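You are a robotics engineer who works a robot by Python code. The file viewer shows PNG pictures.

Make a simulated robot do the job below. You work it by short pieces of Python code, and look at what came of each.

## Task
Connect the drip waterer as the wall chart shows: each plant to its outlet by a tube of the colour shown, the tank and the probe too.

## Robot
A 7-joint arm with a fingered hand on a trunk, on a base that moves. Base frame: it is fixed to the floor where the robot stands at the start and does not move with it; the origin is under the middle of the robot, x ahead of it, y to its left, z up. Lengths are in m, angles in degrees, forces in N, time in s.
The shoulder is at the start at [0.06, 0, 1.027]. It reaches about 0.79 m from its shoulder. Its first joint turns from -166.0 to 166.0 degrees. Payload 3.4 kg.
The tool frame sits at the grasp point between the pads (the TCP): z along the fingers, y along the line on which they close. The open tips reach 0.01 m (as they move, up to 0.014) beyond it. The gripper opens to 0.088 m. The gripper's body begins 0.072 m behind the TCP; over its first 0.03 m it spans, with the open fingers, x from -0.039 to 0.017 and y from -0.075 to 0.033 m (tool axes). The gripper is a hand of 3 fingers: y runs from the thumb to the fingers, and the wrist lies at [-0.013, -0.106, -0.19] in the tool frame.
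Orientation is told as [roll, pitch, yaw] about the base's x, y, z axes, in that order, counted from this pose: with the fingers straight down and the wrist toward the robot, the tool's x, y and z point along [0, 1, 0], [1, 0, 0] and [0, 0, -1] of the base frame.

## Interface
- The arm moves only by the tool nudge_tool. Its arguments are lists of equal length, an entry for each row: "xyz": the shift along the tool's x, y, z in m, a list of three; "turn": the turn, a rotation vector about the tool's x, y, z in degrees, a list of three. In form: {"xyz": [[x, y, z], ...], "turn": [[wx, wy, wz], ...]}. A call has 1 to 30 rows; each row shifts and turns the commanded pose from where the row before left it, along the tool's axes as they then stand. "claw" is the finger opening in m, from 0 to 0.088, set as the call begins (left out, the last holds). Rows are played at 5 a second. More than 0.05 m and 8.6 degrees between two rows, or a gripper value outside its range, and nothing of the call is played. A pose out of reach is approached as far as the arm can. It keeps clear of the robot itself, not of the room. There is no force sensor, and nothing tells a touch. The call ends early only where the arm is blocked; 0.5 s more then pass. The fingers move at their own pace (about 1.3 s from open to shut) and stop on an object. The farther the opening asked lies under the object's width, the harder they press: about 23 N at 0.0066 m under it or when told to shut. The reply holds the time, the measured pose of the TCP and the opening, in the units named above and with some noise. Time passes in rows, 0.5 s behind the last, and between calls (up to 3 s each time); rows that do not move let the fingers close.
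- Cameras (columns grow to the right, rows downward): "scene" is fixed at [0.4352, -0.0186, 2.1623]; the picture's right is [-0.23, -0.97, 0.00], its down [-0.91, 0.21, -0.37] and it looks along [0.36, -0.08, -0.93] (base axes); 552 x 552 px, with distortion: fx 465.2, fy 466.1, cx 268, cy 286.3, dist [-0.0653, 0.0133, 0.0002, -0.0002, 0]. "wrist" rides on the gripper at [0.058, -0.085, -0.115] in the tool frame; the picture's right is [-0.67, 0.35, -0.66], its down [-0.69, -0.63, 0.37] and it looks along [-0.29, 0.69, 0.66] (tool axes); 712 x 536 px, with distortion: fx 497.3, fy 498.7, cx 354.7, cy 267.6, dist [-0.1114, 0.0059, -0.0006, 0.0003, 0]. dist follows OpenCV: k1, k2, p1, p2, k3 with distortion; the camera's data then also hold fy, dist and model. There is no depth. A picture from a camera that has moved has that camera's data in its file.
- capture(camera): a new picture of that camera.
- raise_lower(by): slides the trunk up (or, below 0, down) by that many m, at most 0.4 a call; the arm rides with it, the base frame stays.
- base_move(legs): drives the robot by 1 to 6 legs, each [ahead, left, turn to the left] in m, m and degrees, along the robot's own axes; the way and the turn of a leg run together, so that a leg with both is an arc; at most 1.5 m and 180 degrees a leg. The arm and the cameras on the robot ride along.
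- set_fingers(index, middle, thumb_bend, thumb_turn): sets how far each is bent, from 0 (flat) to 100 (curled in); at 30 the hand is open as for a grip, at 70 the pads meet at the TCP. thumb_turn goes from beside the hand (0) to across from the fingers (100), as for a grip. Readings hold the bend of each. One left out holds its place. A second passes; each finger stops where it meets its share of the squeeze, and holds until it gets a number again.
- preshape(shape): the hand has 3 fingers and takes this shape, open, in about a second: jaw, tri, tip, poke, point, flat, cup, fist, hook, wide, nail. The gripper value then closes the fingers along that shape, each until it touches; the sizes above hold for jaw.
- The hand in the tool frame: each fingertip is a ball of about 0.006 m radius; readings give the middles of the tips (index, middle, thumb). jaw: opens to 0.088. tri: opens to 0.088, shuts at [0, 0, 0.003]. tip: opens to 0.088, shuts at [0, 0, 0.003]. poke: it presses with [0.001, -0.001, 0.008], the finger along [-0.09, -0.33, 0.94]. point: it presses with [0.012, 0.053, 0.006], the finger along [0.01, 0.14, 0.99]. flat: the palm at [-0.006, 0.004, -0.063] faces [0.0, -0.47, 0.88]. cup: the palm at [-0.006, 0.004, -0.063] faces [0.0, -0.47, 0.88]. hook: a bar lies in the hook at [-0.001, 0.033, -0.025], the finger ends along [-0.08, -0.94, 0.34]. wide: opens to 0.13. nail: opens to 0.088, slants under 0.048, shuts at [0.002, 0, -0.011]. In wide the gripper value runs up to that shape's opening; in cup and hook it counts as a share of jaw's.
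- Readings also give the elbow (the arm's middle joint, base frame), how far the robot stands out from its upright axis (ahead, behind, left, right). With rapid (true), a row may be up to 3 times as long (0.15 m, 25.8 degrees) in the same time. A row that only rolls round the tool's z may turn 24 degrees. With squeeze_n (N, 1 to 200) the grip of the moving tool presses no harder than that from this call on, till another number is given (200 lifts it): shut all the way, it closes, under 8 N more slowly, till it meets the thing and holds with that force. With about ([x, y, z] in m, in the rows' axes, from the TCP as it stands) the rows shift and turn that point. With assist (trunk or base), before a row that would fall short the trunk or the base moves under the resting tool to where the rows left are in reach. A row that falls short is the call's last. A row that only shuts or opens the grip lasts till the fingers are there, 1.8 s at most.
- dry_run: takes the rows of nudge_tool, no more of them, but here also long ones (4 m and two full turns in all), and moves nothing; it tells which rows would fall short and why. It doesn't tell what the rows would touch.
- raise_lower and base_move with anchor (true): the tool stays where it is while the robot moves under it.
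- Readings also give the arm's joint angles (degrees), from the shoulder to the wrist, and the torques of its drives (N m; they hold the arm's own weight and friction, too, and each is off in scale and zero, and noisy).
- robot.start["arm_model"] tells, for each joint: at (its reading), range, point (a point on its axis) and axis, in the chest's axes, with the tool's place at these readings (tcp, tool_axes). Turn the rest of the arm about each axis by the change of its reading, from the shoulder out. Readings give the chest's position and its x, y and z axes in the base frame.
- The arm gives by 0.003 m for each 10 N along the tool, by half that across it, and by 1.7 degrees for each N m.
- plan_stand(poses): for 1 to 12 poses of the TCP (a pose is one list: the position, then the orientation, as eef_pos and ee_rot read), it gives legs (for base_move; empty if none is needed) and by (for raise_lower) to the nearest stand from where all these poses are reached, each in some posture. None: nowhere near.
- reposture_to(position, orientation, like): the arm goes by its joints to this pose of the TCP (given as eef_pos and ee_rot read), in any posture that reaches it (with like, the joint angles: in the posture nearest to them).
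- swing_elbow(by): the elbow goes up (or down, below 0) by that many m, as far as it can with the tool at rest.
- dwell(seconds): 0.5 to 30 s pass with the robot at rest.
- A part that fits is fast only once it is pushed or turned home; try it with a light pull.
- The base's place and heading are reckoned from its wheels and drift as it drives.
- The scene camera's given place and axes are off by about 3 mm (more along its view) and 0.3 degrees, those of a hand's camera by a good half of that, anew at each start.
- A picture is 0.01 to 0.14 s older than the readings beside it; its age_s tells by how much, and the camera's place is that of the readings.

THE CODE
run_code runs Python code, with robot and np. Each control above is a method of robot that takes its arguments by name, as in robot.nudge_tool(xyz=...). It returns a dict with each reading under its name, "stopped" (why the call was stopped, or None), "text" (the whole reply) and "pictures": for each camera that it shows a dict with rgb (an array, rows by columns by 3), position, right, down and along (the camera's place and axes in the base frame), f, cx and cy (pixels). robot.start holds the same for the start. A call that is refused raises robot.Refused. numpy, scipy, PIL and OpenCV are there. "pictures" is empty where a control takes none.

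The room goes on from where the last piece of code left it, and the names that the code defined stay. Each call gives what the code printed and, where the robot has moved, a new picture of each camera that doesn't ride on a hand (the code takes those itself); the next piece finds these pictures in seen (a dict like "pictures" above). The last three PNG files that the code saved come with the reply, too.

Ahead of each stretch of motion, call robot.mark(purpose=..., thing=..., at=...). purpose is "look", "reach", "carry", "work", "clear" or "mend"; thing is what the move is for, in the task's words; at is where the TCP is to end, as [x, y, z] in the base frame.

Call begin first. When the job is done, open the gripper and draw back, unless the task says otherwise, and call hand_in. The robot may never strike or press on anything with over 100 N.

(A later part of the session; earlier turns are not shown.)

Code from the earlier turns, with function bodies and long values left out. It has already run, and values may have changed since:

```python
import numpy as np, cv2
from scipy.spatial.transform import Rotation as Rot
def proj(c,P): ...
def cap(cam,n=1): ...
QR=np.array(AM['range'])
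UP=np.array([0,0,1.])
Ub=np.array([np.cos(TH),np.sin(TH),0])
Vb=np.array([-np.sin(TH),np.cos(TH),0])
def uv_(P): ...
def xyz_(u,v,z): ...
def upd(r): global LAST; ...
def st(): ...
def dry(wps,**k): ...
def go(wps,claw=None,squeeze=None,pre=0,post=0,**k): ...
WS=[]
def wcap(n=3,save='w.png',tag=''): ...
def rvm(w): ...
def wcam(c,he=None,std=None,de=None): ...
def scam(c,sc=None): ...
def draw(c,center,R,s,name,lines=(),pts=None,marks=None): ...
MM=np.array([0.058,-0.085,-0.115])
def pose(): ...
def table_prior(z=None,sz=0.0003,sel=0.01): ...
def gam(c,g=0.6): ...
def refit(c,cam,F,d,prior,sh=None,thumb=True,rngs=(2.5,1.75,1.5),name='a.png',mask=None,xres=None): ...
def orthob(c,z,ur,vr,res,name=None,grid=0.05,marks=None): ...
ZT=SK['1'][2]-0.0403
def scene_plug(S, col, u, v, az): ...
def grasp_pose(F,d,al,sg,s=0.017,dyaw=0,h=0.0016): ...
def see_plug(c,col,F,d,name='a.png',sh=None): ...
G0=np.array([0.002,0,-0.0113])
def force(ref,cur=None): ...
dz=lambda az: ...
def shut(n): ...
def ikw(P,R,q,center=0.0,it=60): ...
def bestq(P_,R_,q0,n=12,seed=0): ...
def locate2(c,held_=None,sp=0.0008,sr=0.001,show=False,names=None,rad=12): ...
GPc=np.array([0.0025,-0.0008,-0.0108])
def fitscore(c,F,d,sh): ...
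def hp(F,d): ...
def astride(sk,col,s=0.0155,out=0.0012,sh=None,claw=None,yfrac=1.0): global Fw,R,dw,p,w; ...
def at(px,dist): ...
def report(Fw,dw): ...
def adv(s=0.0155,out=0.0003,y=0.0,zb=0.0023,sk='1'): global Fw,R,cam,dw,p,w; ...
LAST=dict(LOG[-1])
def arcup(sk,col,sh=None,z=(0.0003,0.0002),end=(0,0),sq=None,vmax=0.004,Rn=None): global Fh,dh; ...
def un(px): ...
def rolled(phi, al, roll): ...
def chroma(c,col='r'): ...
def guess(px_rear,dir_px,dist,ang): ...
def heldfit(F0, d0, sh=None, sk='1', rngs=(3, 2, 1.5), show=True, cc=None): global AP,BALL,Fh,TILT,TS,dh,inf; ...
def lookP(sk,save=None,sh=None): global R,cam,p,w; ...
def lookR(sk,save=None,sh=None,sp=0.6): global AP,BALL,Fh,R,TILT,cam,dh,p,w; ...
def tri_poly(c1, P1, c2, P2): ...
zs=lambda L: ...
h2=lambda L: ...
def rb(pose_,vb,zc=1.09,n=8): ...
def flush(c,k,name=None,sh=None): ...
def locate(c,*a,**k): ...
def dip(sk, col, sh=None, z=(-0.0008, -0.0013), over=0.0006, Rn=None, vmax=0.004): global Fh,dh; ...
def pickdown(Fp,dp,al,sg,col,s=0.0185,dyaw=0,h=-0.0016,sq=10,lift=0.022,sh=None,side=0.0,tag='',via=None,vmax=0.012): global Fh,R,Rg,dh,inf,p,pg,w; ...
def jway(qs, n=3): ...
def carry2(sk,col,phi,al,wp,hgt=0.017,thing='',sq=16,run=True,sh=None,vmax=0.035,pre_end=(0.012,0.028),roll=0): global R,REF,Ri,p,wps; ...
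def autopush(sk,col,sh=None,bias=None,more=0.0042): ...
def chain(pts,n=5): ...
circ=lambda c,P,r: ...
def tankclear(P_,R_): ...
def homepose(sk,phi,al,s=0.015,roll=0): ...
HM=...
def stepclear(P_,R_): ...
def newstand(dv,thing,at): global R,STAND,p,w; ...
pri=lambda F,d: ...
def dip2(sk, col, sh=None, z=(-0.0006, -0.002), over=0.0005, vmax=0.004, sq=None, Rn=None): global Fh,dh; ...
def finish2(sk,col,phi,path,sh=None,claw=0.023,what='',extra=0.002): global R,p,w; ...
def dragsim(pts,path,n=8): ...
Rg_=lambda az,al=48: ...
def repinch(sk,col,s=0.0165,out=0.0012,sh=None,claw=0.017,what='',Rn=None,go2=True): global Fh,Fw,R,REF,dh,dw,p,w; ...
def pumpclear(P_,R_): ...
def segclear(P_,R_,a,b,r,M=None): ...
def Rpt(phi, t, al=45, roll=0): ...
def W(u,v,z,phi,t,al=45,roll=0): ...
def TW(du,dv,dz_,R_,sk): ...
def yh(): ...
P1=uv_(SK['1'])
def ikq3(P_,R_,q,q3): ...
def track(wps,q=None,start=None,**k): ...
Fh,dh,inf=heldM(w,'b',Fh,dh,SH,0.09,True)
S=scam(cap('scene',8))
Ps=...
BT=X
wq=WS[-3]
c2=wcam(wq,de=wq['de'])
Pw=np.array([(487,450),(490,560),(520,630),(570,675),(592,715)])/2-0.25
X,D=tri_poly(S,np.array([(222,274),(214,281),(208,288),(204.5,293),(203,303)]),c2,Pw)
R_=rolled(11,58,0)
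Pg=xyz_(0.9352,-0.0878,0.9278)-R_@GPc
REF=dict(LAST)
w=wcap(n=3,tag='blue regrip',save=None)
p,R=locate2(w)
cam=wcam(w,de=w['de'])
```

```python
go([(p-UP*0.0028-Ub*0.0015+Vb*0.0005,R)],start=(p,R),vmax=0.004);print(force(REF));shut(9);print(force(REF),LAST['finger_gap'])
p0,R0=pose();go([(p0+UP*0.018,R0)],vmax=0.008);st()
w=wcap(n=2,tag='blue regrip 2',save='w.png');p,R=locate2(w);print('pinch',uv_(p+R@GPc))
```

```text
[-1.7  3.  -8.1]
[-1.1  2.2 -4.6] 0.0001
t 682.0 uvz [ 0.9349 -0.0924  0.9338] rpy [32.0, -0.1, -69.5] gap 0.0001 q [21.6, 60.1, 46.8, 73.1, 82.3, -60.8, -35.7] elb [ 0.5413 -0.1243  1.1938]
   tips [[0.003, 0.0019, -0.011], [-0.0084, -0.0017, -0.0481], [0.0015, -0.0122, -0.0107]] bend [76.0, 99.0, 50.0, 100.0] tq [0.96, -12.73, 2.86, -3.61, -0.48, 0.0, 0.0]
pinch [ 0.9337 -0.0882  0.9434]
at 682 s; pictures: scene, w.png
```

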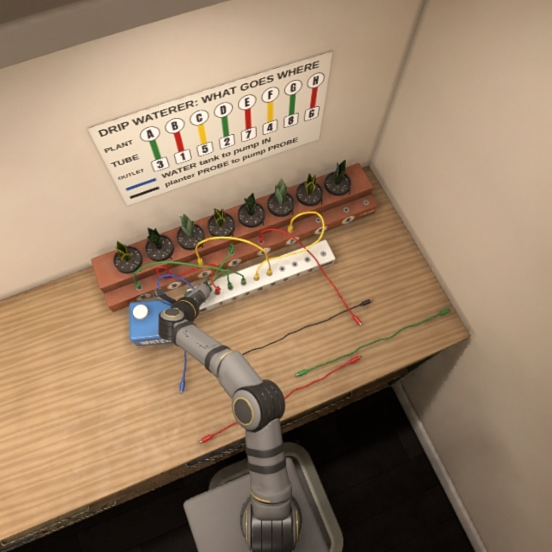

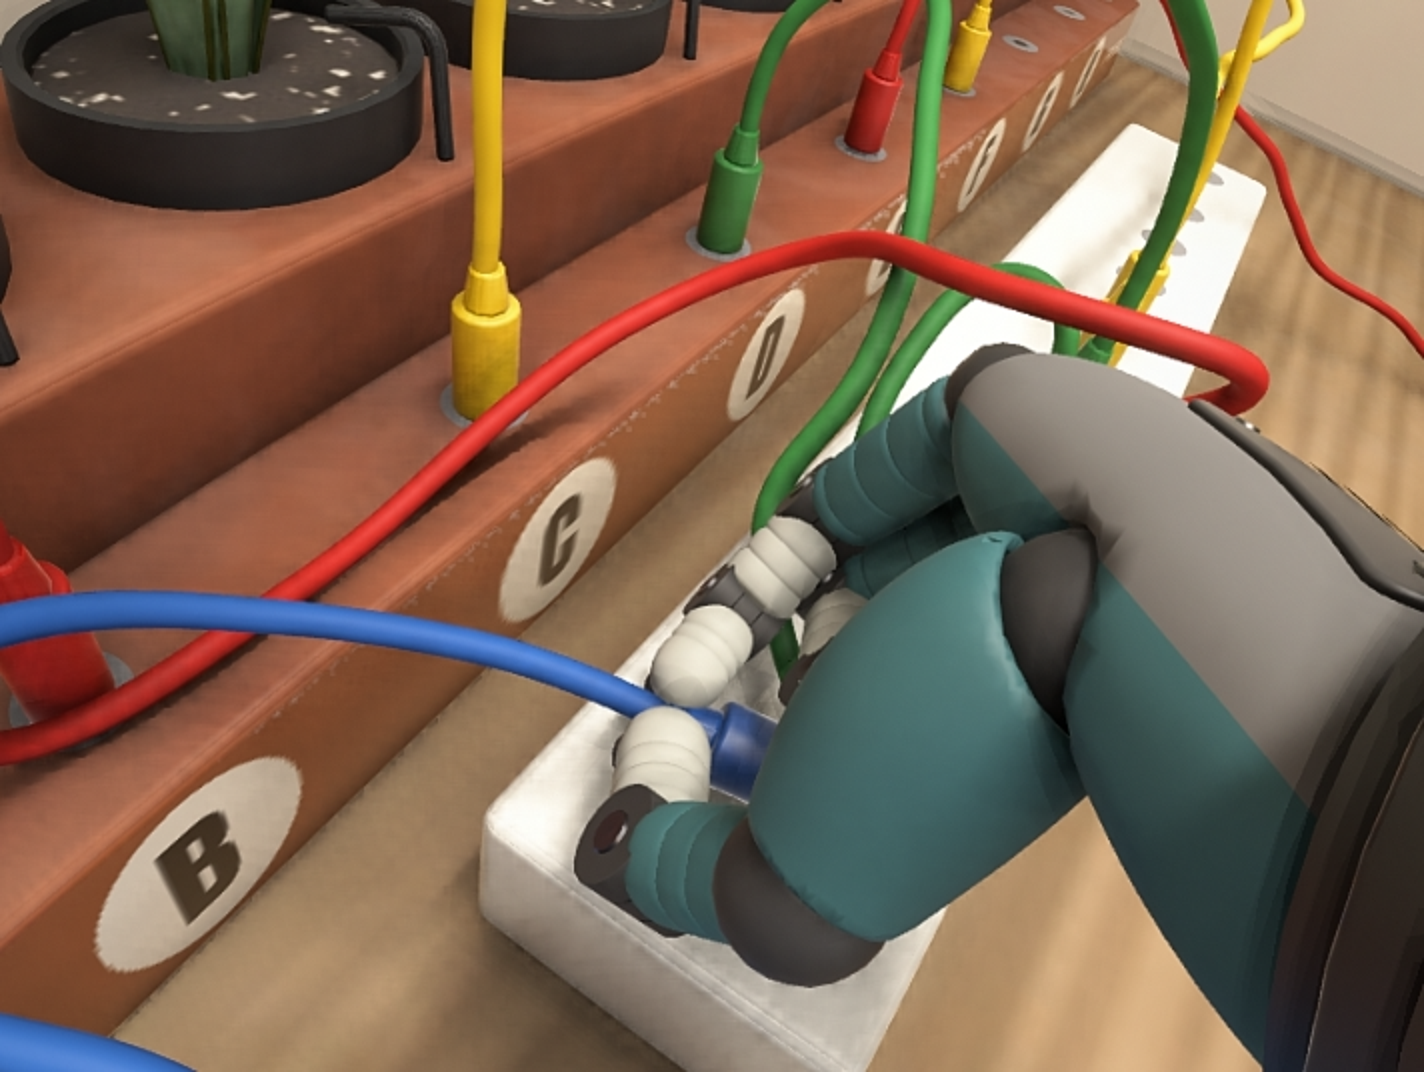

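```python
def WA(u,v,z,phi,al,roll=0): R_=rolled(phi,al,roll);return (xyz_(u,v,z)-R_@GPc,R_)
wpW=[WA(0.915,-0.083,0.965,11,58),WA(0.86,-0.085,0.985,14,60),WA(0.77,-0.15,0.975,28,65),WA(0.68,-0.31,0.945,48,70),WA(0.645,-0.43,0.915,60,72),WA(0.645,-0.455,0.897,62,72)]
Q=track(wpW,start=(p,R),vmax=0.035);print(Q[::2].round().astype(int),Q[-1].round());r=dry(wpW,start=(p,R),vmax=0.035)
dpL=dz(100);FL=xyz_(0.69,0.0,ZT+0.0064)+dpL*0.0124;pg,Rg=grasp_pose(FL,dpL,46,-1,s=0.018,h=0.035);bestq(pg,Rg,Q[-1,:7],n=30)
```

```text
[[ 22  58  48  76  83 -62 -35   0]
 [ 31  46  52  93  87 -61 -33   0]
 [ 46  33  57 112  87 -50 -35   0]
 [ 62  24  60 123  85 -33 -42   0]
 [ 76  18  58 129  78 -17 -48   0]
 [ 82  19  50 127  72  -3 -58   0]
 [ 77  23  33 119  61  11 -61   0]
 [ 78  32  25 108  50  22 -63   0]
 [ 77  43  19  92  43  31 -64   0]] [ 76.  46.  19.  88.  42.  33. -65.   0.]
18 rows: every row is in reach
fingertips at the last pose, as now bent (base frame): [[0.713, -0.344, 0.897], [0.702, -0.363, 0.928], [0.699, -0.341, 0.896]]
235 0 [  43   90   85   70  -37  111 -172]
235 0 [  43   90   85   70  -37  111 -172]
235 0 [  43   90   85   70  -37  111 -172]
235 0 [  43   90   85   70  -37  111 -172]
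at 682 s; pictures: scene
```

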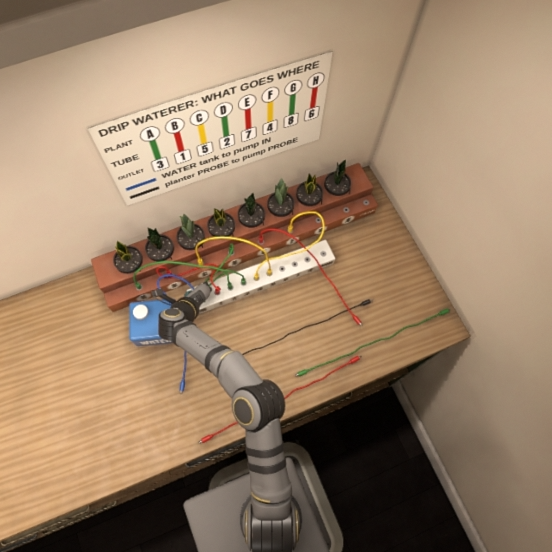

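```python
def sols(P_,R_,n=14,seed=0,q3s=(-30,0,30)):
    out=[]
    for s0 in ([0,45,0,80,140,-100,-10],[0,45,0,80,-40,100,170],[0,45,0,80,-40,100,-170],[0,45,0,80,40,100,80],[0,45,0,80,-140,-100,-100],[0,45,0,80,90,-60,0]):
        for q3 in q3s:
            q,e=ikq3(P_,R_,s0,q3);q=(q+180)%360-180
            m=np.min(np.minimum(q-QR[:,0],QR[:,1]-q))
            if e<0.5 and m>-6 and not any(np.abs(q-o[1]).max()<3 for o in out): out.append((m,q))
    out.sort(key=lambda a:-a[0]);return [(int(m),q.round().astype(int).tolist()) for m,q in out[:3]]
for (u,v) in ((0.69,0.0),(0.66,-0.02),(0.66,0.06)):
  for az in (70,85,100,120):
    d_=dz(az);pg,Rg=grasp_pose(xyz_(u,v,ZT+0.0064)+d_*0.0124,d_,44,-1,s=0.018,h=0.03);print(u,v,az,sols(pg,Rg))
```

```text
0.69 0.0 70 [(23, [11, 44, 0, 92, -140, -87, -25]), (16, [-12, 48, -30, 92, 56, 98, 146]), (16, [-12, 48, -30, 92, -124, -98, -34])]
0.69 0.0 85 [(18, [8, 49, 0, 81, 31, 97, 151]), (15, [8, 50, 0, 81, -149, -97, -29]), (9, [-13, 54, -30, 81, 49, 106, 140])]
0.69 0.0 100 [(13, [22, 59, 30, 70, 5, 102, 159]), (10, [4, 55, 0, 70, 23, 105, 145]), (7, [4, 55, 0, 70, -157, -105, -35])]
0.69 0.0 120 [(1, [14, 65, 30, 59, -7, 113, 148]), (1, [-1, 61, 0, 59, 12, 114, 135]), (-3, [-17, 65, -30, 59, 31, 118, 122])]
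0.66 -0.02 70 [(21, [15, 39, 0, 99, -143, -86, -29]), (20, [15, 39, 0, 99, 37, 86, 151]), (18, [-10, 44, -30, 99, 52, 96, 141])]
0.66 -0.02 85 [(20, [11, 45, 0, 90, 29, 94, 147]), (13, [11, 45, 0, 90, -151, -94, -33]), (12, [-11, 49, -30, 90, 44, 103, 135])]
0.66 -0.02 100 [(16, [27, 54, 30, 81, 4, 98, 155]), (13, [7, 49, 0, 81, 21, 101, 141]), (7, [-14, 54, -30, 81, 37, 108, 129])]
0.66 -0.02 120 [(7, [19, 58, 30, 72, -7, 108, 146]), (7, [1, 54, 0, 72, 10, 108, 131]), (2, [-18, 58, -30, 72, 26, 112, 118])]
0.66 0.06 70 [(29, [4, 37, 0, 103, -135, -80, -25]), (23, [-21, 42, -30, 103, 59, 91, 147]), (23, [-21, 42, -30, 103, -121, -91, -33])]
0.66 0.06 85 [(20, [1, 43, 0, 92, -144, -89, -28]), (19, [1, 43, 0, 92, 36, 89, 152]), (15, [-22, 47, -30, 92, 52, 99, 142])]
0.66 0.06 100 [(17, [-3, 49, 0, 82, 28, 98, 148]), (12, [-3, 49, 0, 82, -152, -98, -32]), (10, [18, 53, 30, 82, 11, 93, 161])]
0.66 0.06 120 [(10, [10, 59, 30, 70, -1, 105, 153]), (8, [-8, 55, 0, 70, 17, 107, 139]), (2, [-26, 59, -30, 70, 35, 113, 126])]
at 682 s; pictures: none, as the robot has not moved
```

```python
wpW=[WA(0.915,-0.083,0.965,11,58),WA(0.85,-0.085,0.99,12,60),WA(0.74,-0.14,0.985,18,64),WA(0.645,-0.28,0.955,26,68),WA(0.64,-0.41,0.92,30,70),WA(0.648,-0.432,0.899,30,70)]
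Q=track(wpW,start=(p,R),vmax=0.035);print(Q[::3].round().astype(int),Q[-1].round());r=dry(wpW,start=(p,R),vmax=0.035)
if 'every row' in r['text']:
    robot.mark(purpose='mend',thing='blue tube: lay the slipped plug out on the bench',at=list(map(float,wpW[-1][0])))
    go(wpW,start=(p,R),vmax=0.035);st();w=wcap(n=2,tag='blue laid');p,R=locate(w)
    S=scam(cap('scene',3));orthob(S,ZT+0.003,(0.50,1.10),(-0.78,0.3),0.0009,'o.png')
```

```text
[[ 22  58  48  76  83 -62 -35   0]
 [ 36  39  55 102  89 -60 -30   0]
 [ 59  19  63 126  92 -43 -32   0]
 [ 80   0  62 140  85 -14 -33   0]
 [ 91  13  53 135  47  -8 -22   0]
 [ 84  29  35 117  42  -1 -34   0]] [ 81.  37.  30. 109.  40.  -0. -36.   0.]
18 rows: every row is in reach
fingertips at the last pose, as now bent (base frame): [[0.711, -0.322, 0.898], [0.691, -0.333, 0.929], [0.701, -0.312, 0.898]]
t 686.3 uvz [ 0.6457 -0.4351  0.887 ] rpy [20.0, -0.1, -50.3] gap 0.0001 q [81.4, 37.5, 30.3, 108.6, 30.3, -0.2, -26.7] elb [ 0.3497 -0.2369  1.2758]
   tips [[0.0035, 0.0013, -0.0107], [-0.0067, -0.0027, -0.0475], [0.0015, -0.0122, -0.0107]] bend [77.0, 100.0, 50.0, 100.0] tq [1.3, -9.74, 1.76, -3.61, 0.02, -0.34, 0.01]
at 686 s; pictures: scene, w.png, o.png
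```

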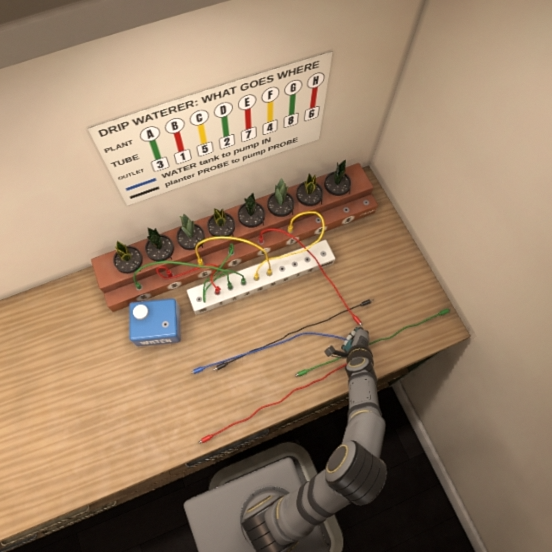

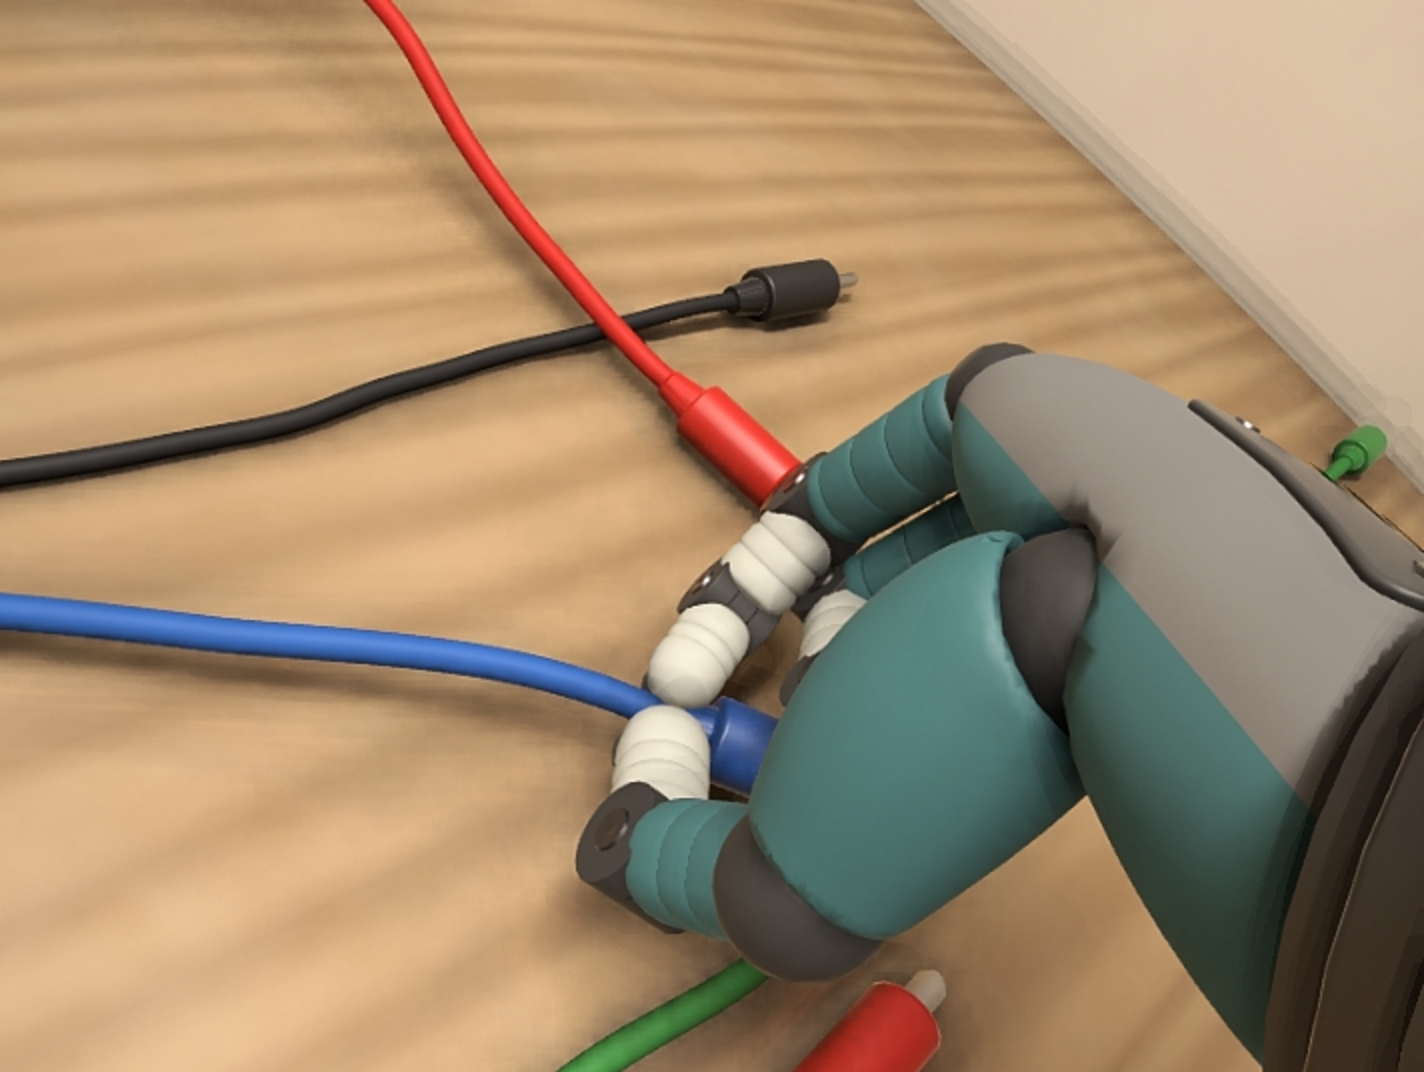

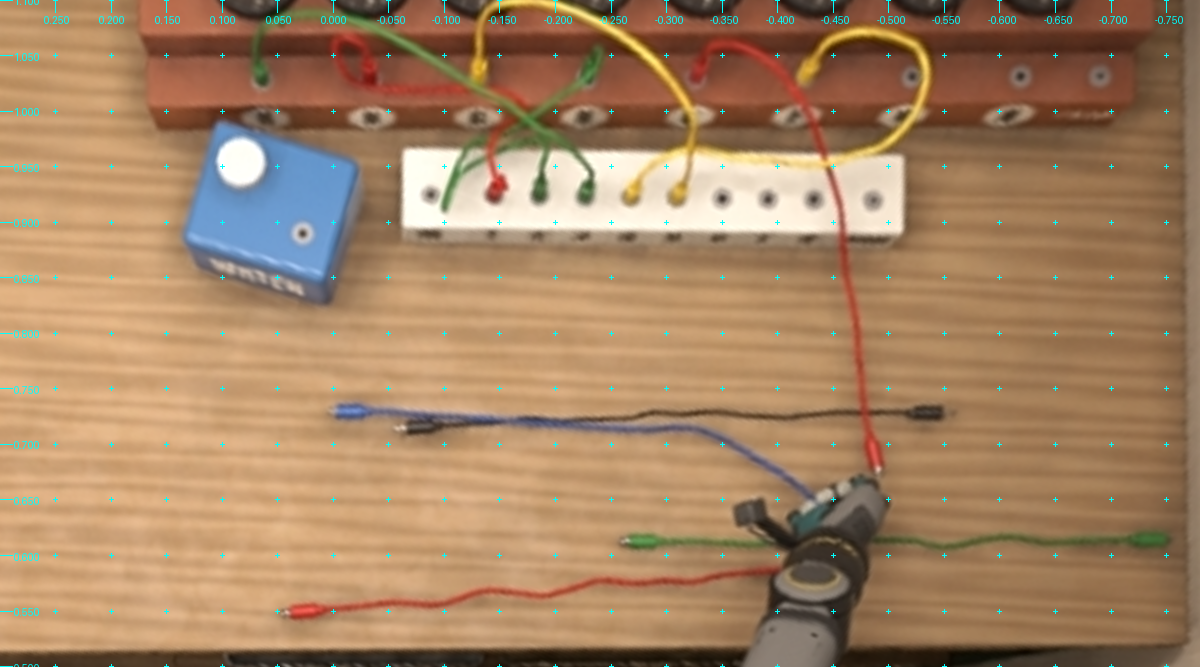

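```python
Fp,dp=scene_plug(S,'b',0.73,-0.015,88);Fp=Fp+xyz_(-0.003,-0.002,0)-xyz_(0,0,0)
pg,Rg=grasp_pose(Fp,dp,45,-1,s=0.018,h=-0.001,dyaw=-4);ph=pg+UP*0.037-dp*0.015
q0=np.array(LAST['joint angles']);q1,e=ikw(ph,Rg,np.array([12,52,8,76,25,98,152.]));print(q1.round(),e,sols(ph,Rg))
qa=ikw(p+UP*0.05+Vb*0.015,R,q0)[0];qm=(qa+q1)/2+np.array([0,-16,0,6,0,0,0])
J=jway([qa,qm,q1],5)
for qq,P_,R_ in J: print(qq.round().astype(int),uv_(P_).round(3),'cam',uv_(P_+R_@MM).round(3),'low %.3f'%(min((P_+R_@m[:3])[2]-m[3] for m in HM)-ZT),'tank %.3f pump %.3f'%(tankclear(P_,R_)[0],pumpclear(P_,R_)[0]))
```

```text
plug [ 0.7292 -0.0165  0.8862] az 90
[ 14.  60.   7.  61.  26. 105. 155.] 1.032280834294128e-05 [(8, [11, 59, 0, 61, 30, 107, 153]), (8, [11, 59, 0, 61, -150, -107, -27]), (7, [27, 63, 30, 61, 10, 102, 165])]
[ 76  26  25 112  33   6 -22] [ 0.648 -0.421  0.937] cam [ 0.619 -0.339  1.065] low 0.063 tank 0.386 pump 0.212
[ 70  26  23 109  32  16  -5] [ 0.687 -0.373  0.948] cam [ 0.653 -0.326  1.09 ] low 0.070 tank 0.374 pump 0.179
[ 64  26  21 105  32  26  13] [ 0.72  -0.327  0.963] cam [ 0.685 -0.315  1.113] low 0.080 tank 0.326 pump 0.153
[ 57  26  19 101  31  36  31] [ 0.745 -0.283  0.982] cam [ 0.716 -0.306  1.131] low 0.089 tank 0.286 pump 0.135
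[51 26 18 97 30 46 49] [ 0.764 -0.24   1.002] cam [ 0.745 -0.294  1.145] low 0.099 tank 0.252 pump 0.127
[45 27 16 93 29 56 66] [ 0.777 -0.2    1.022] cam [ 0.771 -0.278  1.154] low 0.112 tank 0.222 pump 0.128
[39 29 14 87 29 66 84] [ 0.784 -0.16   1.029] cam [ 0.793 -0.26   1.147] low 0.116 tank 0.189 pump 0.133
[ 33  34  12  82  28  76 102] [ 0.783 -0.123  1.017] cam [ 0.811 -0.239  1.114] low 0.105 tank 0.150 pump 0.131
[ 27  41  10  75  27  86 120] [ 0.774 -0.088  0.988] cam [ 0.82  -0.214  1.064] low 0.086 tank 0.112 pump 0.121
[ 20  50   8  69  27  95 137] [ 0.755 -0.056  0.952] cam [ 0.818 -0.186  1.008] low 0.064 tank 0.077 pump 0.096
[ 14  60   7  61  26 105 155] [ 0.727 -0.03   0.916] cam [ 0.804 -0.157  0.956] low 0.035 tank 0.056 pump 0.066
at 686 s; pictures: none, as the robot has not moved
```

```python
go([(p-UP*0.006,R)],start=(p,R),vmax=0.006);p=p-UP*0.006
wps=[(p+UP*0.02,R)]+[(P_,R_) for qq,P_,R_ in J[:-1]]+[(ph,Rg)]
r=dry(wps,start=(p,R),wmax=8.4)
if 'every row' in r['text']:
    robot.mark(purpose='reach',thing='blue tube, left plug',at=list(map(float,pg)))
    go(wps,start=(p,R),claw=0.023,pre=2,wmax=8.4);st()
    w=wcap(n=2,tag='blue L hover');p,R=locate(w);Fp,dp=see_plug(w,'b',Fp,dp)
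```

```text
24 rows: every row is in reach
fingertips at the last pose, as now bent (base frame): [[0.721, 0.083, 0.921], [0.725, 0.066, 0.955], [0.733, 0.086, 0.923]]
t 694.3 uvz [ 0.7256 -0.0307  0.9158] rpy [-45.1, 0.1, -174.2] gap 0.0231 q [12.4, 59.1, 2.7, 62.0, 28.5, 105.7, 153.1] elb [ 0.5405 -0.1117  1.1917]
   tips [[0.0025, 0.0179, -0.0096], [-0.0068, -0.0029, -0.0406], [0.0011, -0.0176, -0.0126]] bend [70.0, 93.0, 50.0, 100.0] tq [0.82, -12.77, -0.18, -4.19, 0.24, 0.66, 0.04]
seen [ 0.7269 -0.0155  0.8862] az 91.6 el -0.6 moved [ 0.4  3.  -0.1] h 6.4 86 0.16
at 694 s; pictures: scene, w.png, a.png
```

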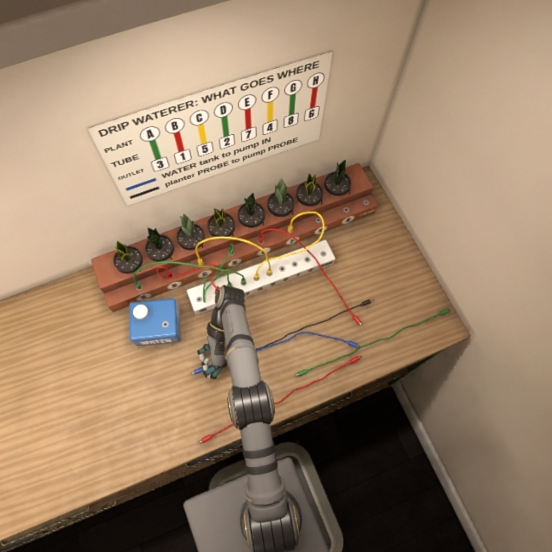

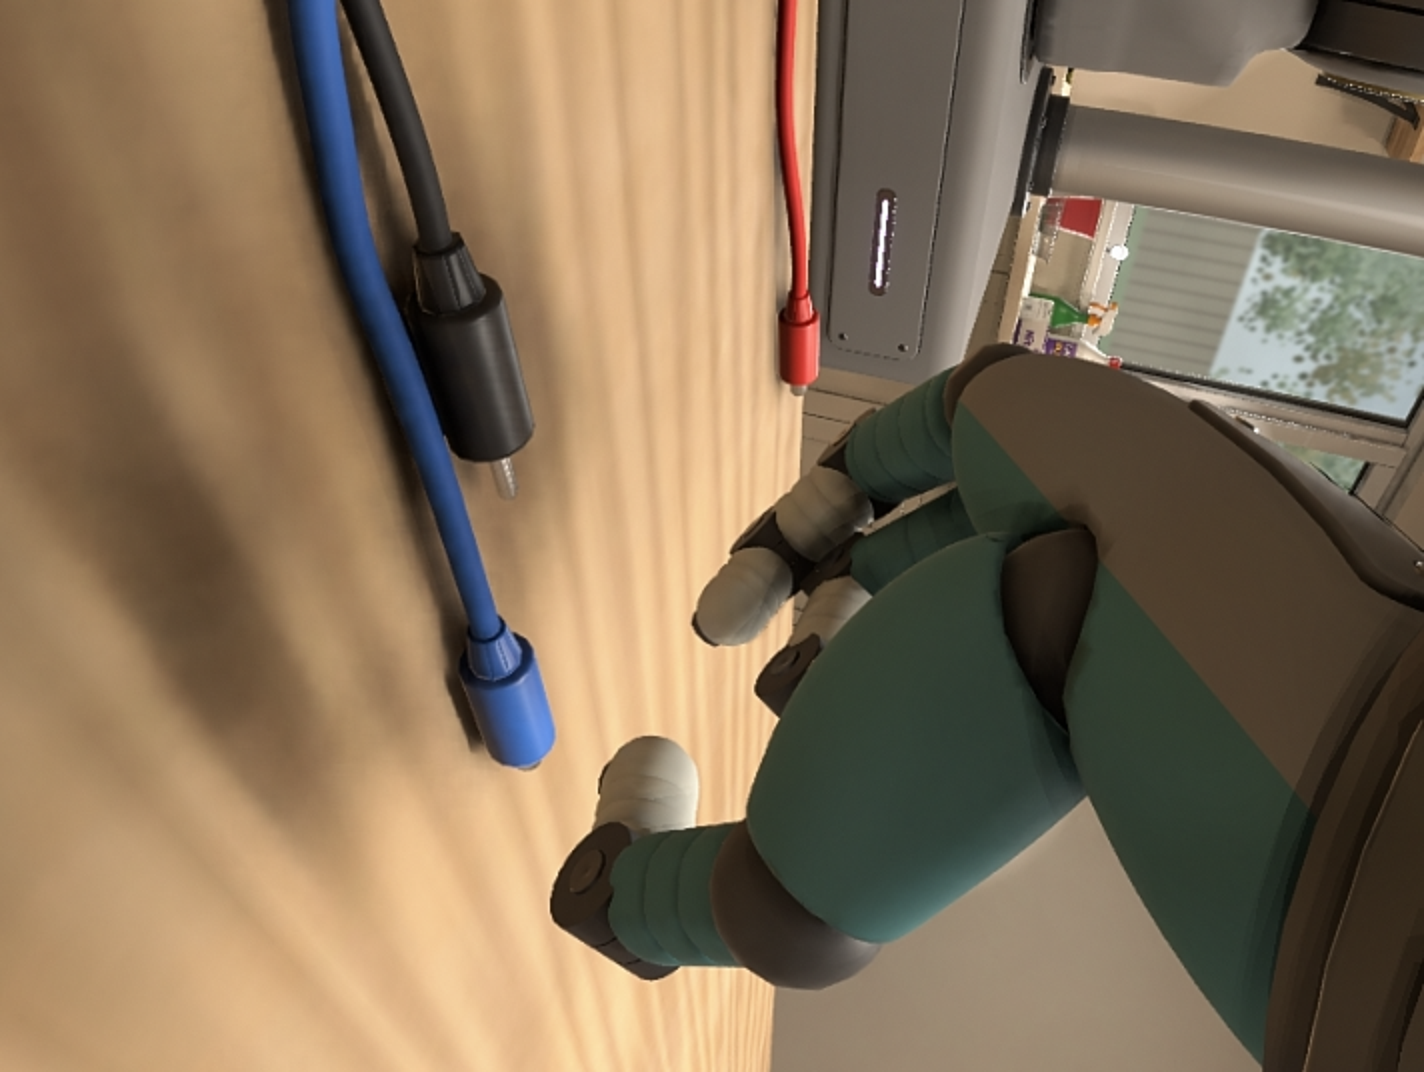

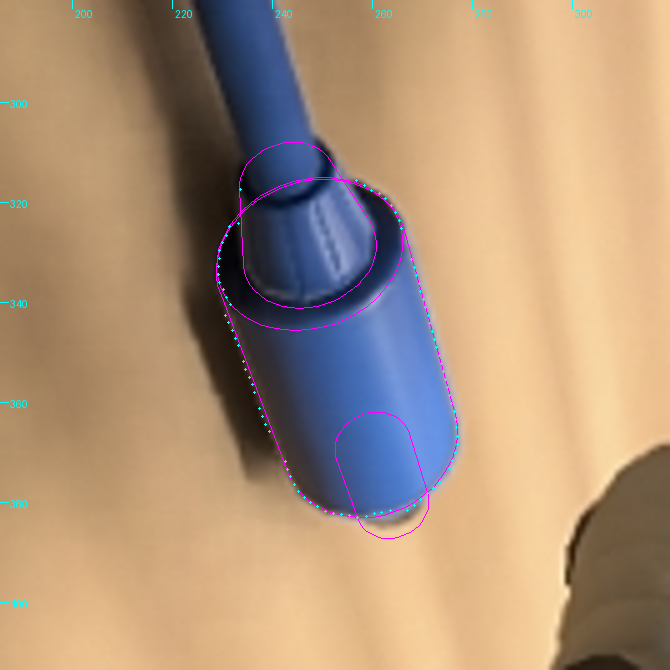

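```python
pickdown(Fp,dp,46,-1,'b',s=0.018,h=-0.0022,dyaw=-3,tag='blue L')
S=scam(cap('scene',3));orthob(S,ZT+0.003,(0.55,0.95),(-0.6,0.1),0.0007,'o.png')
```

```text
down force [-0.2 -0.5 -7.4] closed [ 5.  -0.6 -9.4] gap 0.018
t 699.2 uvz [ 0.7236 -0.0134  0.8992] rpy [-46.0, 0.0, -171.8] gap 0.0 q [10.5, 61.8, 3.2, 60.9, 28.3, 105.0, 152.1] elb [ 0.549  -0.1021  1.1785]
   tips [[0.0031, 0.0009, -0.0102], [-0.0077, -0.0039, -0.0451], [0.0007, -0.0064, -0.0122]] bend [76.0, 97.0, 53.0, 100.0] tq [1.49, -13.62, 0.01, -3.64, 0.24, 0.61, -0.06]
held al 49.3 dy -0.000 s -36.9 out -0.5 n 5 med 0.13 scores [2, 2, 0] x idx 3.1 thumb 0.7
at 699 s; pictures: scene, a.png, o.png
```

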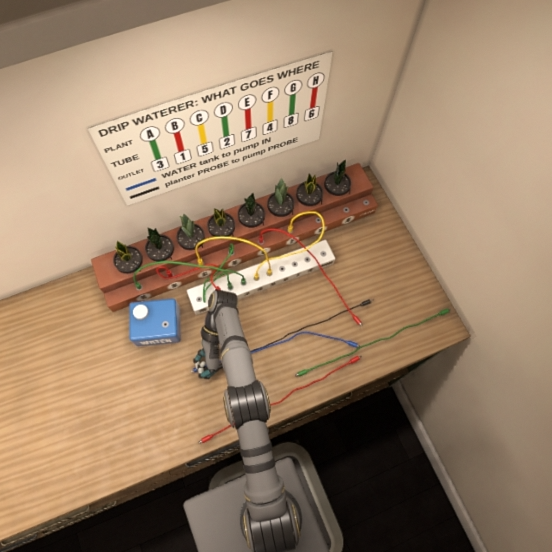

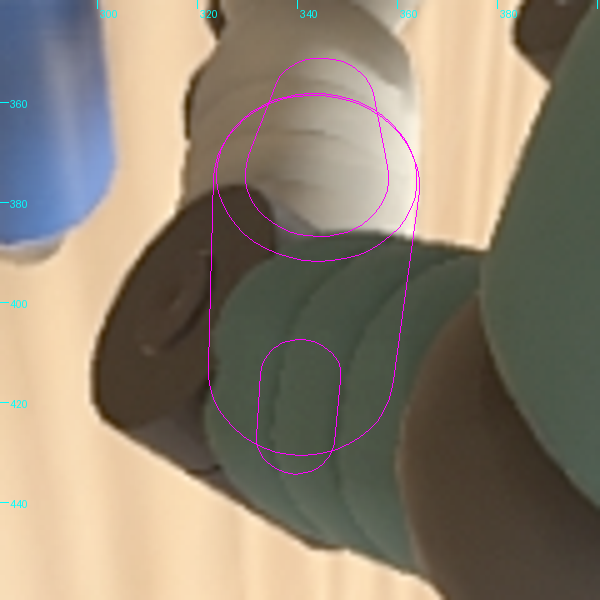

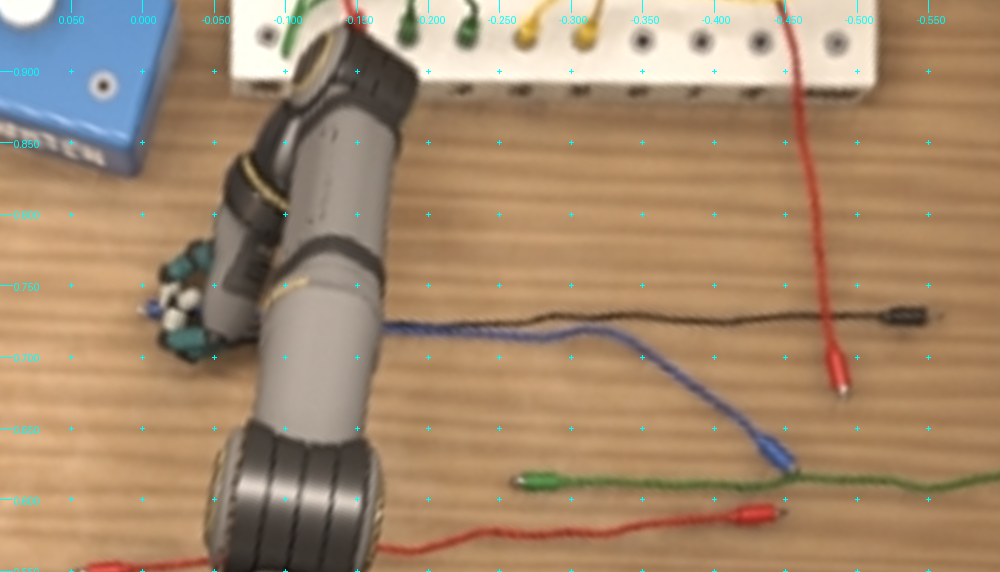

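```python
Fp,dp=see_plug(w,'b',Fp,dp)
```

```text
seen [ 0.731  -0.0156  0.8845] az 89.3 el -0.6 moved [ 4.6 -0.1 -1.8] h 4.6 80 0.17
at 699 s; pictures: a.png
```

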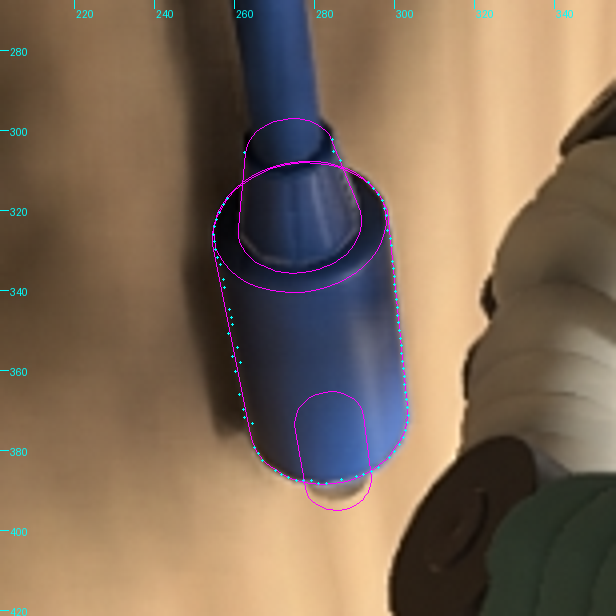

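```python
print(G0)
for c in (WS[-2],w):
    cam=wcam(c,de=c.get('de'));F1,d1,i1=refit(c,cam,Fp if c is w else Fp-Ub*0.004+UP*0.0015,dp,table_prior(ZT+0.0064,0.004,0.03),rngs=(2.5,1.5),name=None)
    print(c['tag'],uv_(F1-d1*0.0124),uv_(d1),i1['sd'],c.get('de'))
print(uv_(p),uv_(pose()[0]),uv_(R[:,1]))
```

```text
[ 0.002   0.     -0.0113]
blue L hover [ 0.7275 -0.0166  0.8867] [-0.0392  0.9991 -0.0171] [0.58 0.7  0.4  0.44 0.73] [0. 0. 0. 0. 0. 0.]
blue L lifted [ 0.7296 -0.0136  0.8836] [0.0477 0.9988 0.0106] [0.57 0.59 0.29 0.58 0.7 ] [0. 0. 0. 0. 0. 0.]
[ 0.7257 -0.0113  0.8981] [ 0.7257 -0.0113  0.8981] [-0.9997  0.0233  0.0017]
at 699 s; pictures: none, as the robot has not moved
```

```python
cam=wcam(w,de=w.get('de'));Fp,dp,i1=refit(w,cam,Fp,dp,table_prior(0.8838,0.002,0.02),rngs=(2.5,1.5),name=None);print(uv_(Fp),uv_(dp))
robot.mark(purpose='mend',thing='blue tube, left plug (missed pick)',at=list(map(float,Fp)))
upd(robot.nudge_tool(xyz=[[0,0,0]],turn=[[0,0,0]],claw=0.023))
pickdown(Fp,dp,46,-1,'b',s=0.018,h=-0.0015,dyaw=0,tag='blue L',sq=14)
```

```text
[ 0.7302 -0.0013  0.8837] [0.0454 0.9989 0.009 ]
down force [ 0.9 -1.9 -9.5] closed [  4.6  -0.4 -11.6] gap 0.0158
t 704.0 uvz [ 0.7293 -0.0105  0.8981] rpy [-46.0, -0.1, -172.9] gap 0.0088 q [10.3, 62.5, 3.1, 59.8, 29.2, 104.8, 153.2] elb [ 0.5521 -0.1041  1.1731]
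   tips [[0.0028, 0.0107, -0.0104], [-0.0072, -0.0031, -0.0477], [0.002, -0.0104, -0.012]] bend [73.0, 99.0, 50.0, 100.0] tq [1.36, -13.57, 0.02, -3.96, 0.29, 0.61, -0.03]
held al 44.9 dy 0.021 s -16.2 out 1.2 n 60 med 0.07 scores [55, 54, 53, 53, 53, 8] x idx 2.8 thumb 2.0
at 704 s; pictures: scene, a.png
```

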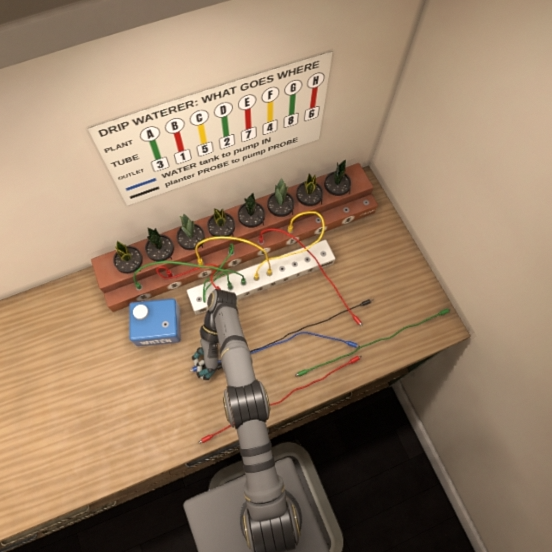

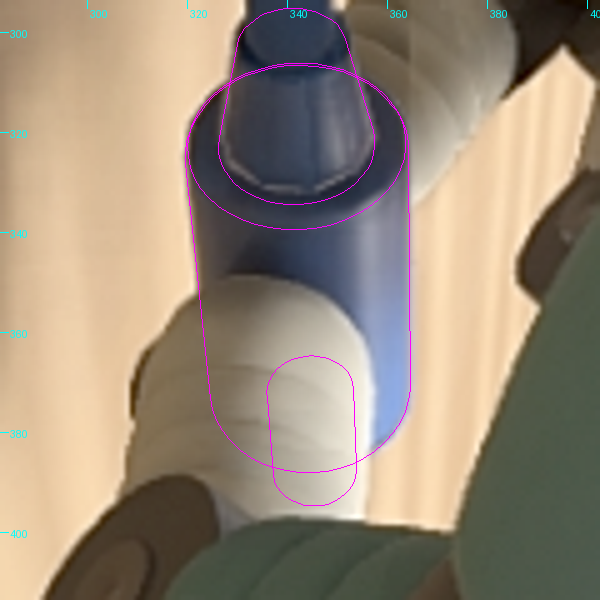

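```python
def desc(P_,R_):
    y=R_[:,1];d=R_@dh;yb=uv_(y);return 'pos %s phi %.0f roll %.0f plugdown %.0f cam %s tank %.3f pump %.3f'%(uv_(P_+R_@GPc).round(3),np.degrees(np.arctan2(yb[1],yb[0]))+90,np.degrees(np.arcsin(yb[2])),np.degrees(np.arcsin(-d[2])),uv_(P_+R_@MM).round(3),tankclear(P_,R_)[0],pumpclear(P_,R_)[0])
q0=np.array(LAST['joint angles']);Pe,Re=W(0.845,-0.085,0.975,-6,1.0);qE=ikw(Pe,Re,np.array([1,42,10,95,90,-55,0.]))[0];print(qE.round())
for qq,P_,R_ in jway([q0,qE],8): print(qq.round().astype(int),desc(P_,R_))
for cand in ([W(0.715,-0.012,0.95,-75,0.1),W(0.70,-0.015,0.985,-35,0.3),W(0.73,-0.04,1.0,0,0.7),W(0.79,-0.07,0.995,5,1.1),W(0.845,-0.085,0.975,-6,1.03)],
             [W(0.715,-0.012,0.95,-75,0.1),W(0.70,-0.02,0.985,-30,0.3),W(0.71,-0.06,1.0,20,0.7),W(0.77,-0.10,0.995,22,1.15),W(0.845,-0.085,0.975,-6,1.03)]):
    Q=track(cand,start=(p,R));print(len(Q));print(Q[::2].round().astype(int),Q[-1].round())
```

```text
[ -1.  35.  15. 100.  96. -56.   2.]
[ 10  62   3  60  29 105 153] pos [ 0.73  -0.02   0.905] phi 267 roll 0 plugdown -1 cam [ 0.809 -0.137  0.937] tank 0.041 pump 0.053
[  9  59   5  65  38  85 134] pos [0.792 0.024 0.9  ] phi 265 roll -26 plugdown -10 cam [ 0.851 -0.099  0.948] tank -0.001 pump 0.027
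[  7  56   6  70  46  65 115] pos [0.851 0.051 0.912] phi 260 roll -51 plugdown -10 cam [ 0.883 -0.075  0.977] tank -0.030 pump 0.049
[ 6 52  7 75 54 44 97] pos [0.9   0.058 0.931] phi 262 roll -75 plugdown -2 cam [ 0.897 -0.061  1.014] tank -0.053 pump 0.049
[ 5 49  9 80 63 24 78] pos [0.933 0.047 0.95 ] phi 11 roll -80 plugdown 11 cam [ 0.894 -0.051  1.05 ] tank -0.039 pump 0.051
[ 3 45 10 85 71  4 59] pos [0.945 0.021 0.963] phi 21 roll -61 plugdown 27 cam [ 0.88  -0.039  1.078] tank -0.025 pump 0.035
[  2  42  12  90  79 -16  40] pos [ 0.935 -0.013  0.97 ] phi 12 roll -41 plugdown 46 cam [ 0.862 -0.024  1.094] tank -0.003 pump 0.025
[  0  38  13  95  87 -36  21] pos [ 0.902 -0.05   0.972] phi 2 roll -20 plugdown 67 cam [ 0.842 -0.009  1.097] tank 0.021 pump 0.034
[ -1  35  15 100  96 -56   2] pos [ 0.845 -0.085  0.975] phi -6 roll -0 plugdown 89 cam [0.82  0.002 1.088] tank 0.045 pump 0.058
22
[[  9  62   3  59  27 106 153   0]
 [  3  57   2  59  18 111 151   0]
 [ -3  52   1  61   7 112 145   0]
 [ -8  47   0  66  -4 109 138   0]
 [-13  41   0  74 -15 102 133   0]
 [-17  31   0  87 -23  89 133   0]
 [-19  22   0 100 -34  75 136   0]
 [-22  16  -2 111 -47  61 143   0]
 [-24  14  -6 121 -66  48 165   0]
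 [-30  17 -16 125 -92  41 172  88]
 [-42  34 -33 108 -71  36 172  53]] [-51.  45. -47. 102. -49.  30. 172.   1.]
27
[[   9   62    3   59   27  106  153    0]
 [   3   57    2   59   18  111  152    0]
 [  -2   53    1   60    8  112  145    0]
 [  -7   48    1   65   -3  109  137    0]
 [ -12   42    1   73  -14  104  130    0]
 [ -15   32    1   85  -22   91  127    0]
 [ -16   22    1  100  -31   77  126    0]
 [ -16   13    1  113  -40   61  126    0]
 [ -16    5   -1  126  -55   45  130    0]
 [ -14    2   -4  135  -81   30  158    0]
 [  21    6   23  138 -127   29  172  117]
 [  72   71   84  134 -147   76  172    0]
 [  53   74   82  116 -137   92  172    0]
 [  42   76   80  102 -132   99  172    0]] [  42.   76.   80.  102. -132.   99.  172.    0.]
at 704 s; pictures: none, as the robot has not moved
```

```python
qa=q0+(qE-q0)*0.08+np.array([2,-9,0,6,0,0,0]);qm=(q0+qE)/2+np.array([16,-22,0,28,0,0,0]);qb=q0+(qE-q0)*0.8+np.array([8,-14,0,19,0,0,0])
J=jway([q0,qa,qm,qb,qE],3)
for qq,P_,R_ in J: print(qq.round().astype(int),desc(P_,R_),'low %.3f'%(min((P_+R_@m[:3])[2]-m[3] for m in HM)-ZT))
e0=Rot.from_matrix(R@J[0][2].T).as_rotvec();d0=p-J[0][1]
wpI=[(P_+d0*(1-i/12),rvm(e0*(1-i/12))@R_) for i,(qq,P_,R_) in enumerate(J)][1:]
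Q=track(wpI,start=(p,R));print(len(Q));print(Q[::2].round().astype(int),Q[-1].round())
```

```text
[ 10  62   3  60  29 105 153] pos [ 0.73  -0.02   0.905] phi 267 roll 0 plugdown -1 cam [ 0.809 -0.137  0.937] tank 0.041 pump 0.053 low 0.018
[ 11  51   4  69  35  91 141] pos [ 0.768 -0.004  0.947] phi 264 roll -20 plugdown -7 cam [ 0.829 -0.127  0.994] tank 0.016 pump 0.078 low 0.054
[ 13  44   5  79  40  78 128] pos [ 0.793 -0.001  0.965] phi 260 roll -37 plugdown -10 cam [ 0.833 -0.128  1.022] tank 0.021 pump 0.084 low 0.060
[ 16  37   6  89  46  65 115] pos [ 0.809 -0.012  0.975] phi 255 roll -51 plugdown -8 cam [ 0.825 -0.139  1.044] tank 0.016 pump 0.083 low 0.061
[ 18  32   7  98  51  51 103] pos [ 0.818 -0.034  0.978] phi 254 roll -65 plugdown -4 cam [ 0.811 -0.154  1.059] tank 0.033 pump 0.073 low 0.059
[ 20  28   8 104  57  38  90] pos [ 0.826 -0.062  0.977] phi -89 roll -76 plugdown 4 cam [ 0.796 -0.168  1.072] tank 0.058 pump 0.064 low 0.055
[ 21  27   9 108  63  24  78] pos [ 0.836 -0.091  0.975] phi -32 roll -77 plugdown 13 cam [ 0.789 -0.175  1.083] tank 0.085 pump 0.052 low 0.053
[ 19  27  10 109  68  11  65] pos [ 0.848 -0.109  0.974] phi -6 roll -66 plugdown 25 cam [ 0.789 -0.165  1.094] tank 0.095 pump 0.042 low 0.056
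[ 16  27  11 110  74  -2  53] pos [ 0.854 -0.11   0.974] phi -1 roll -53 plugdown 37 cam [ 0.79  -0.137  1.102] tank 0.089 pump 0.041 low 0.063
[ 12  26  12 111  79 -16  40] pos [ 0.853 -0.105  0.976] phi -0 roll -38 plugdown 50 cam [ 0.791 -0.101  1.107] tank 0.078 pump 0.046 low 0.070
[  8  27  13 111  85 -29  27] pos [ 0.847 -0.103  0.979] phi -2 roll -24 plugdown 64 cam [ 0.792 -0.068  1.109] tank 0.072 pump 0.056 low 0.080
[  3  30  14 107  90 -43  15] pos [ 0.847 -0.098  0.979] phi -4 roll -12 plugdown 78 cam [ 0.804 -0.034  1.102] tank 0.061 pump 0.059 low 0.087
[ -1  35  15 100  96 -56   2] pos [ 0.845 -0.085  0.975] phi -6 roll -0 plugdown 89 cam [0.82  0.002 1.088] tank 0.045 pump 0.058 low 0.089
24
[[ 10  61   4  60  30 103 152   0]
 [ 12  53   6  67  32  94 144   0]
 [ 14  46   8  75  36  81 134   0]
 [ 18  39  10  85  41  67 121   0]
 [ 21  33  12  96  47  52 107   0]
 [ 25  29  14 104  53  36  92   0]
 [ 26  27  16 108  57  20  80   0]
 [ 23  27  16 109  55   5  75   0]
 [ -4  26  -9 110  55  -2  74   0]
 [-46  38 -52 111  68   4  70   0]
 [-64  63 -75 108  62  18  86   0]
 [-68  79 -84 102  52  31  97   0]] [-68.  81. -85. 100.  50.  34.  99.   0.]
at 704 s; pictures: none, as the robot has not moved
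```

```python
qs=[q0,[13,47,5,73,33,90,142],[19,34,9,94,46,52,108],[20,27,12,109,50,12,80],[13,25,13,113,52,-24,58],[4,28,14,109,78,-44,24],qE]
J=jway(qs,2)
for qq,P_,R_ in J: print(qq.round().astype(int),desc(P_,R_),'low %.3f'%(min((P_+R_@m[:3])[2]-m[3] for m in HM)-ZT))
def pin(J): 
    e0=Rot.from_matrix(R@J[0][2].T).as_rotvec();d0=p-J[0][1];return [(P_+d0,rvm(e0)@R_) for (qq,P_,R_) in J][1:]
wpI=pin(jway(qs,5))
Q=track(wpI,start=(p,R));print(len(Q));print(Q[::2].round().astype(int),Q[-1].round())
print('pin offset',(p-J[0][1])*1e3,Rot.from_matrix(R@J[0][2].T).magnitude()*57.3)
```

```text
[ 10  62   3  60  29 105 153] pos [ 0.73  -0.02   0.905] phi 267 roll 0 plugdown -1 cam [ 0.809 -0.137  0.937] tank 0.041 pump 0.053 low 0.018
[ 13  47   5  73  33  90 142] pos [ 0.762 -0.015  0.959] phi 264 roll -21 plugdown -5 cam [ 0.819 -0.137  1.011] tank 0.030 pump 0.094 low 0.066
[ 16  40   7  83  39  75 128] pos [ 0.79  -0.016  0.97 ] phi 259 roll -39 plugdown -8 cam [ 0.823 -0.142  1.033] tank 0.030 pump 0.091 low 0.065
[ 18  36   8  91  44  59 114] pos [ 0.815 -0.028  0.974] phi 255 roll -56 plugdown -6 cam [ 0.823 -0.151  1.049] tank 0.027 pump 0.076 low 0.059
[ 19  32  10  98  47  44 102] pos [ 0.829 -0.044  0.969] phi 268 roll -69 plugdown 2 cam [ 0.816 -0.154  1.063] tank 0.040 pump 0.058 low 0.050
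[ 20  29  11 104  49  28  91] pos [ 0.834 -0.065  0.963] phi -47 roll -74 plugdown 13 cam [ 0.803 -0.154  1.074] tank 0.058 pump 0.048 low 0.043
[ 20  27  12 109  50  13  81] pos [ 0.841 -0.095  0.965] phi -10 roll -65 plugdown 26 cam [ 0.792 -0.153  1.088] tank 0.081 pump 0.043 low 0.048
[ 18  26  12 111  51  -4  71] pos [ 0.852 -0.118  0.979] phi 2 roll -50 plugdown 39 cam [ 0.786 -0.141  1.107] tank 0.097 pump 0.045 low 0.069
[ 14  25  13 113  51 -19  62] pos [ 0.861 -0.12   1.002] phi 7 roll -33 plugdown 51 cam [ 0.783 -0.108  1.124] tank 0.101 pump 0.065 low 0.095
[ 11  25  13 113  56 -30  50] pos [ 0.866 -0.112  1.019] phi 8 roll -20 plugdown 61 cam [ 0.784 -0.074  1.132] tank 0.098 pump 0.082 low 0.117
[  6  27  14 111  70 -39  33] pos [ 0.861 -0.104  1.015] phi 3 roll -12 plugdown 69 cam [ 0.79  -0.046  1.127] tank 0.087 pump 0.086 low 0.118
[  2  29  14 107  83 -48  18] pos [ 0.852 -0.097  1.001] phi -2 roll -5 plugdown 79 cam [ 0.8   -0.021  1.113] tank 0.070 pump 0.078 low 0.110
[ -1  35  15 100  96 -56   2] pos [ 0.845 -0.085  0.975] phi -6 roll -0 plugdown 89 cam [0.82  0.002 1.088] tank 0.045 pump 0.058 low 0.089
25
[[ 10  60   3  61  30 103 152   0]
 [ 12  50   5  70  32  94 145   0]
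 [ 15  43   7  79  36  80 134   0]
 [ 18  38   9  86  41  66 122   0]
 [ 20  34  10  94  45  51 109   0]
 [ 20  31  12 101  47  35  97   0]
 [ 21  28  13 107  48  20  87   0]
 [ 20  27  13 110  45   5  81   0]
 [ 10  25   5 112  44  -8  77   0]
 [ -2  25  -3 113  48 -20  67   0]
 [-15  26 -11 111  70 -30  42   0]
 [-20  30 -11 105  95 -40  14   0]
 [-20  35  -8 100 106 -47   0   0]] [-20.  35.  -8. 100. 106. -47.  -0.   0.]
pin offset [ 1.2276  1.6626 -0.6575] 0.09328863531329212
at 704 s; pictures: none, as the robot has not moved
```

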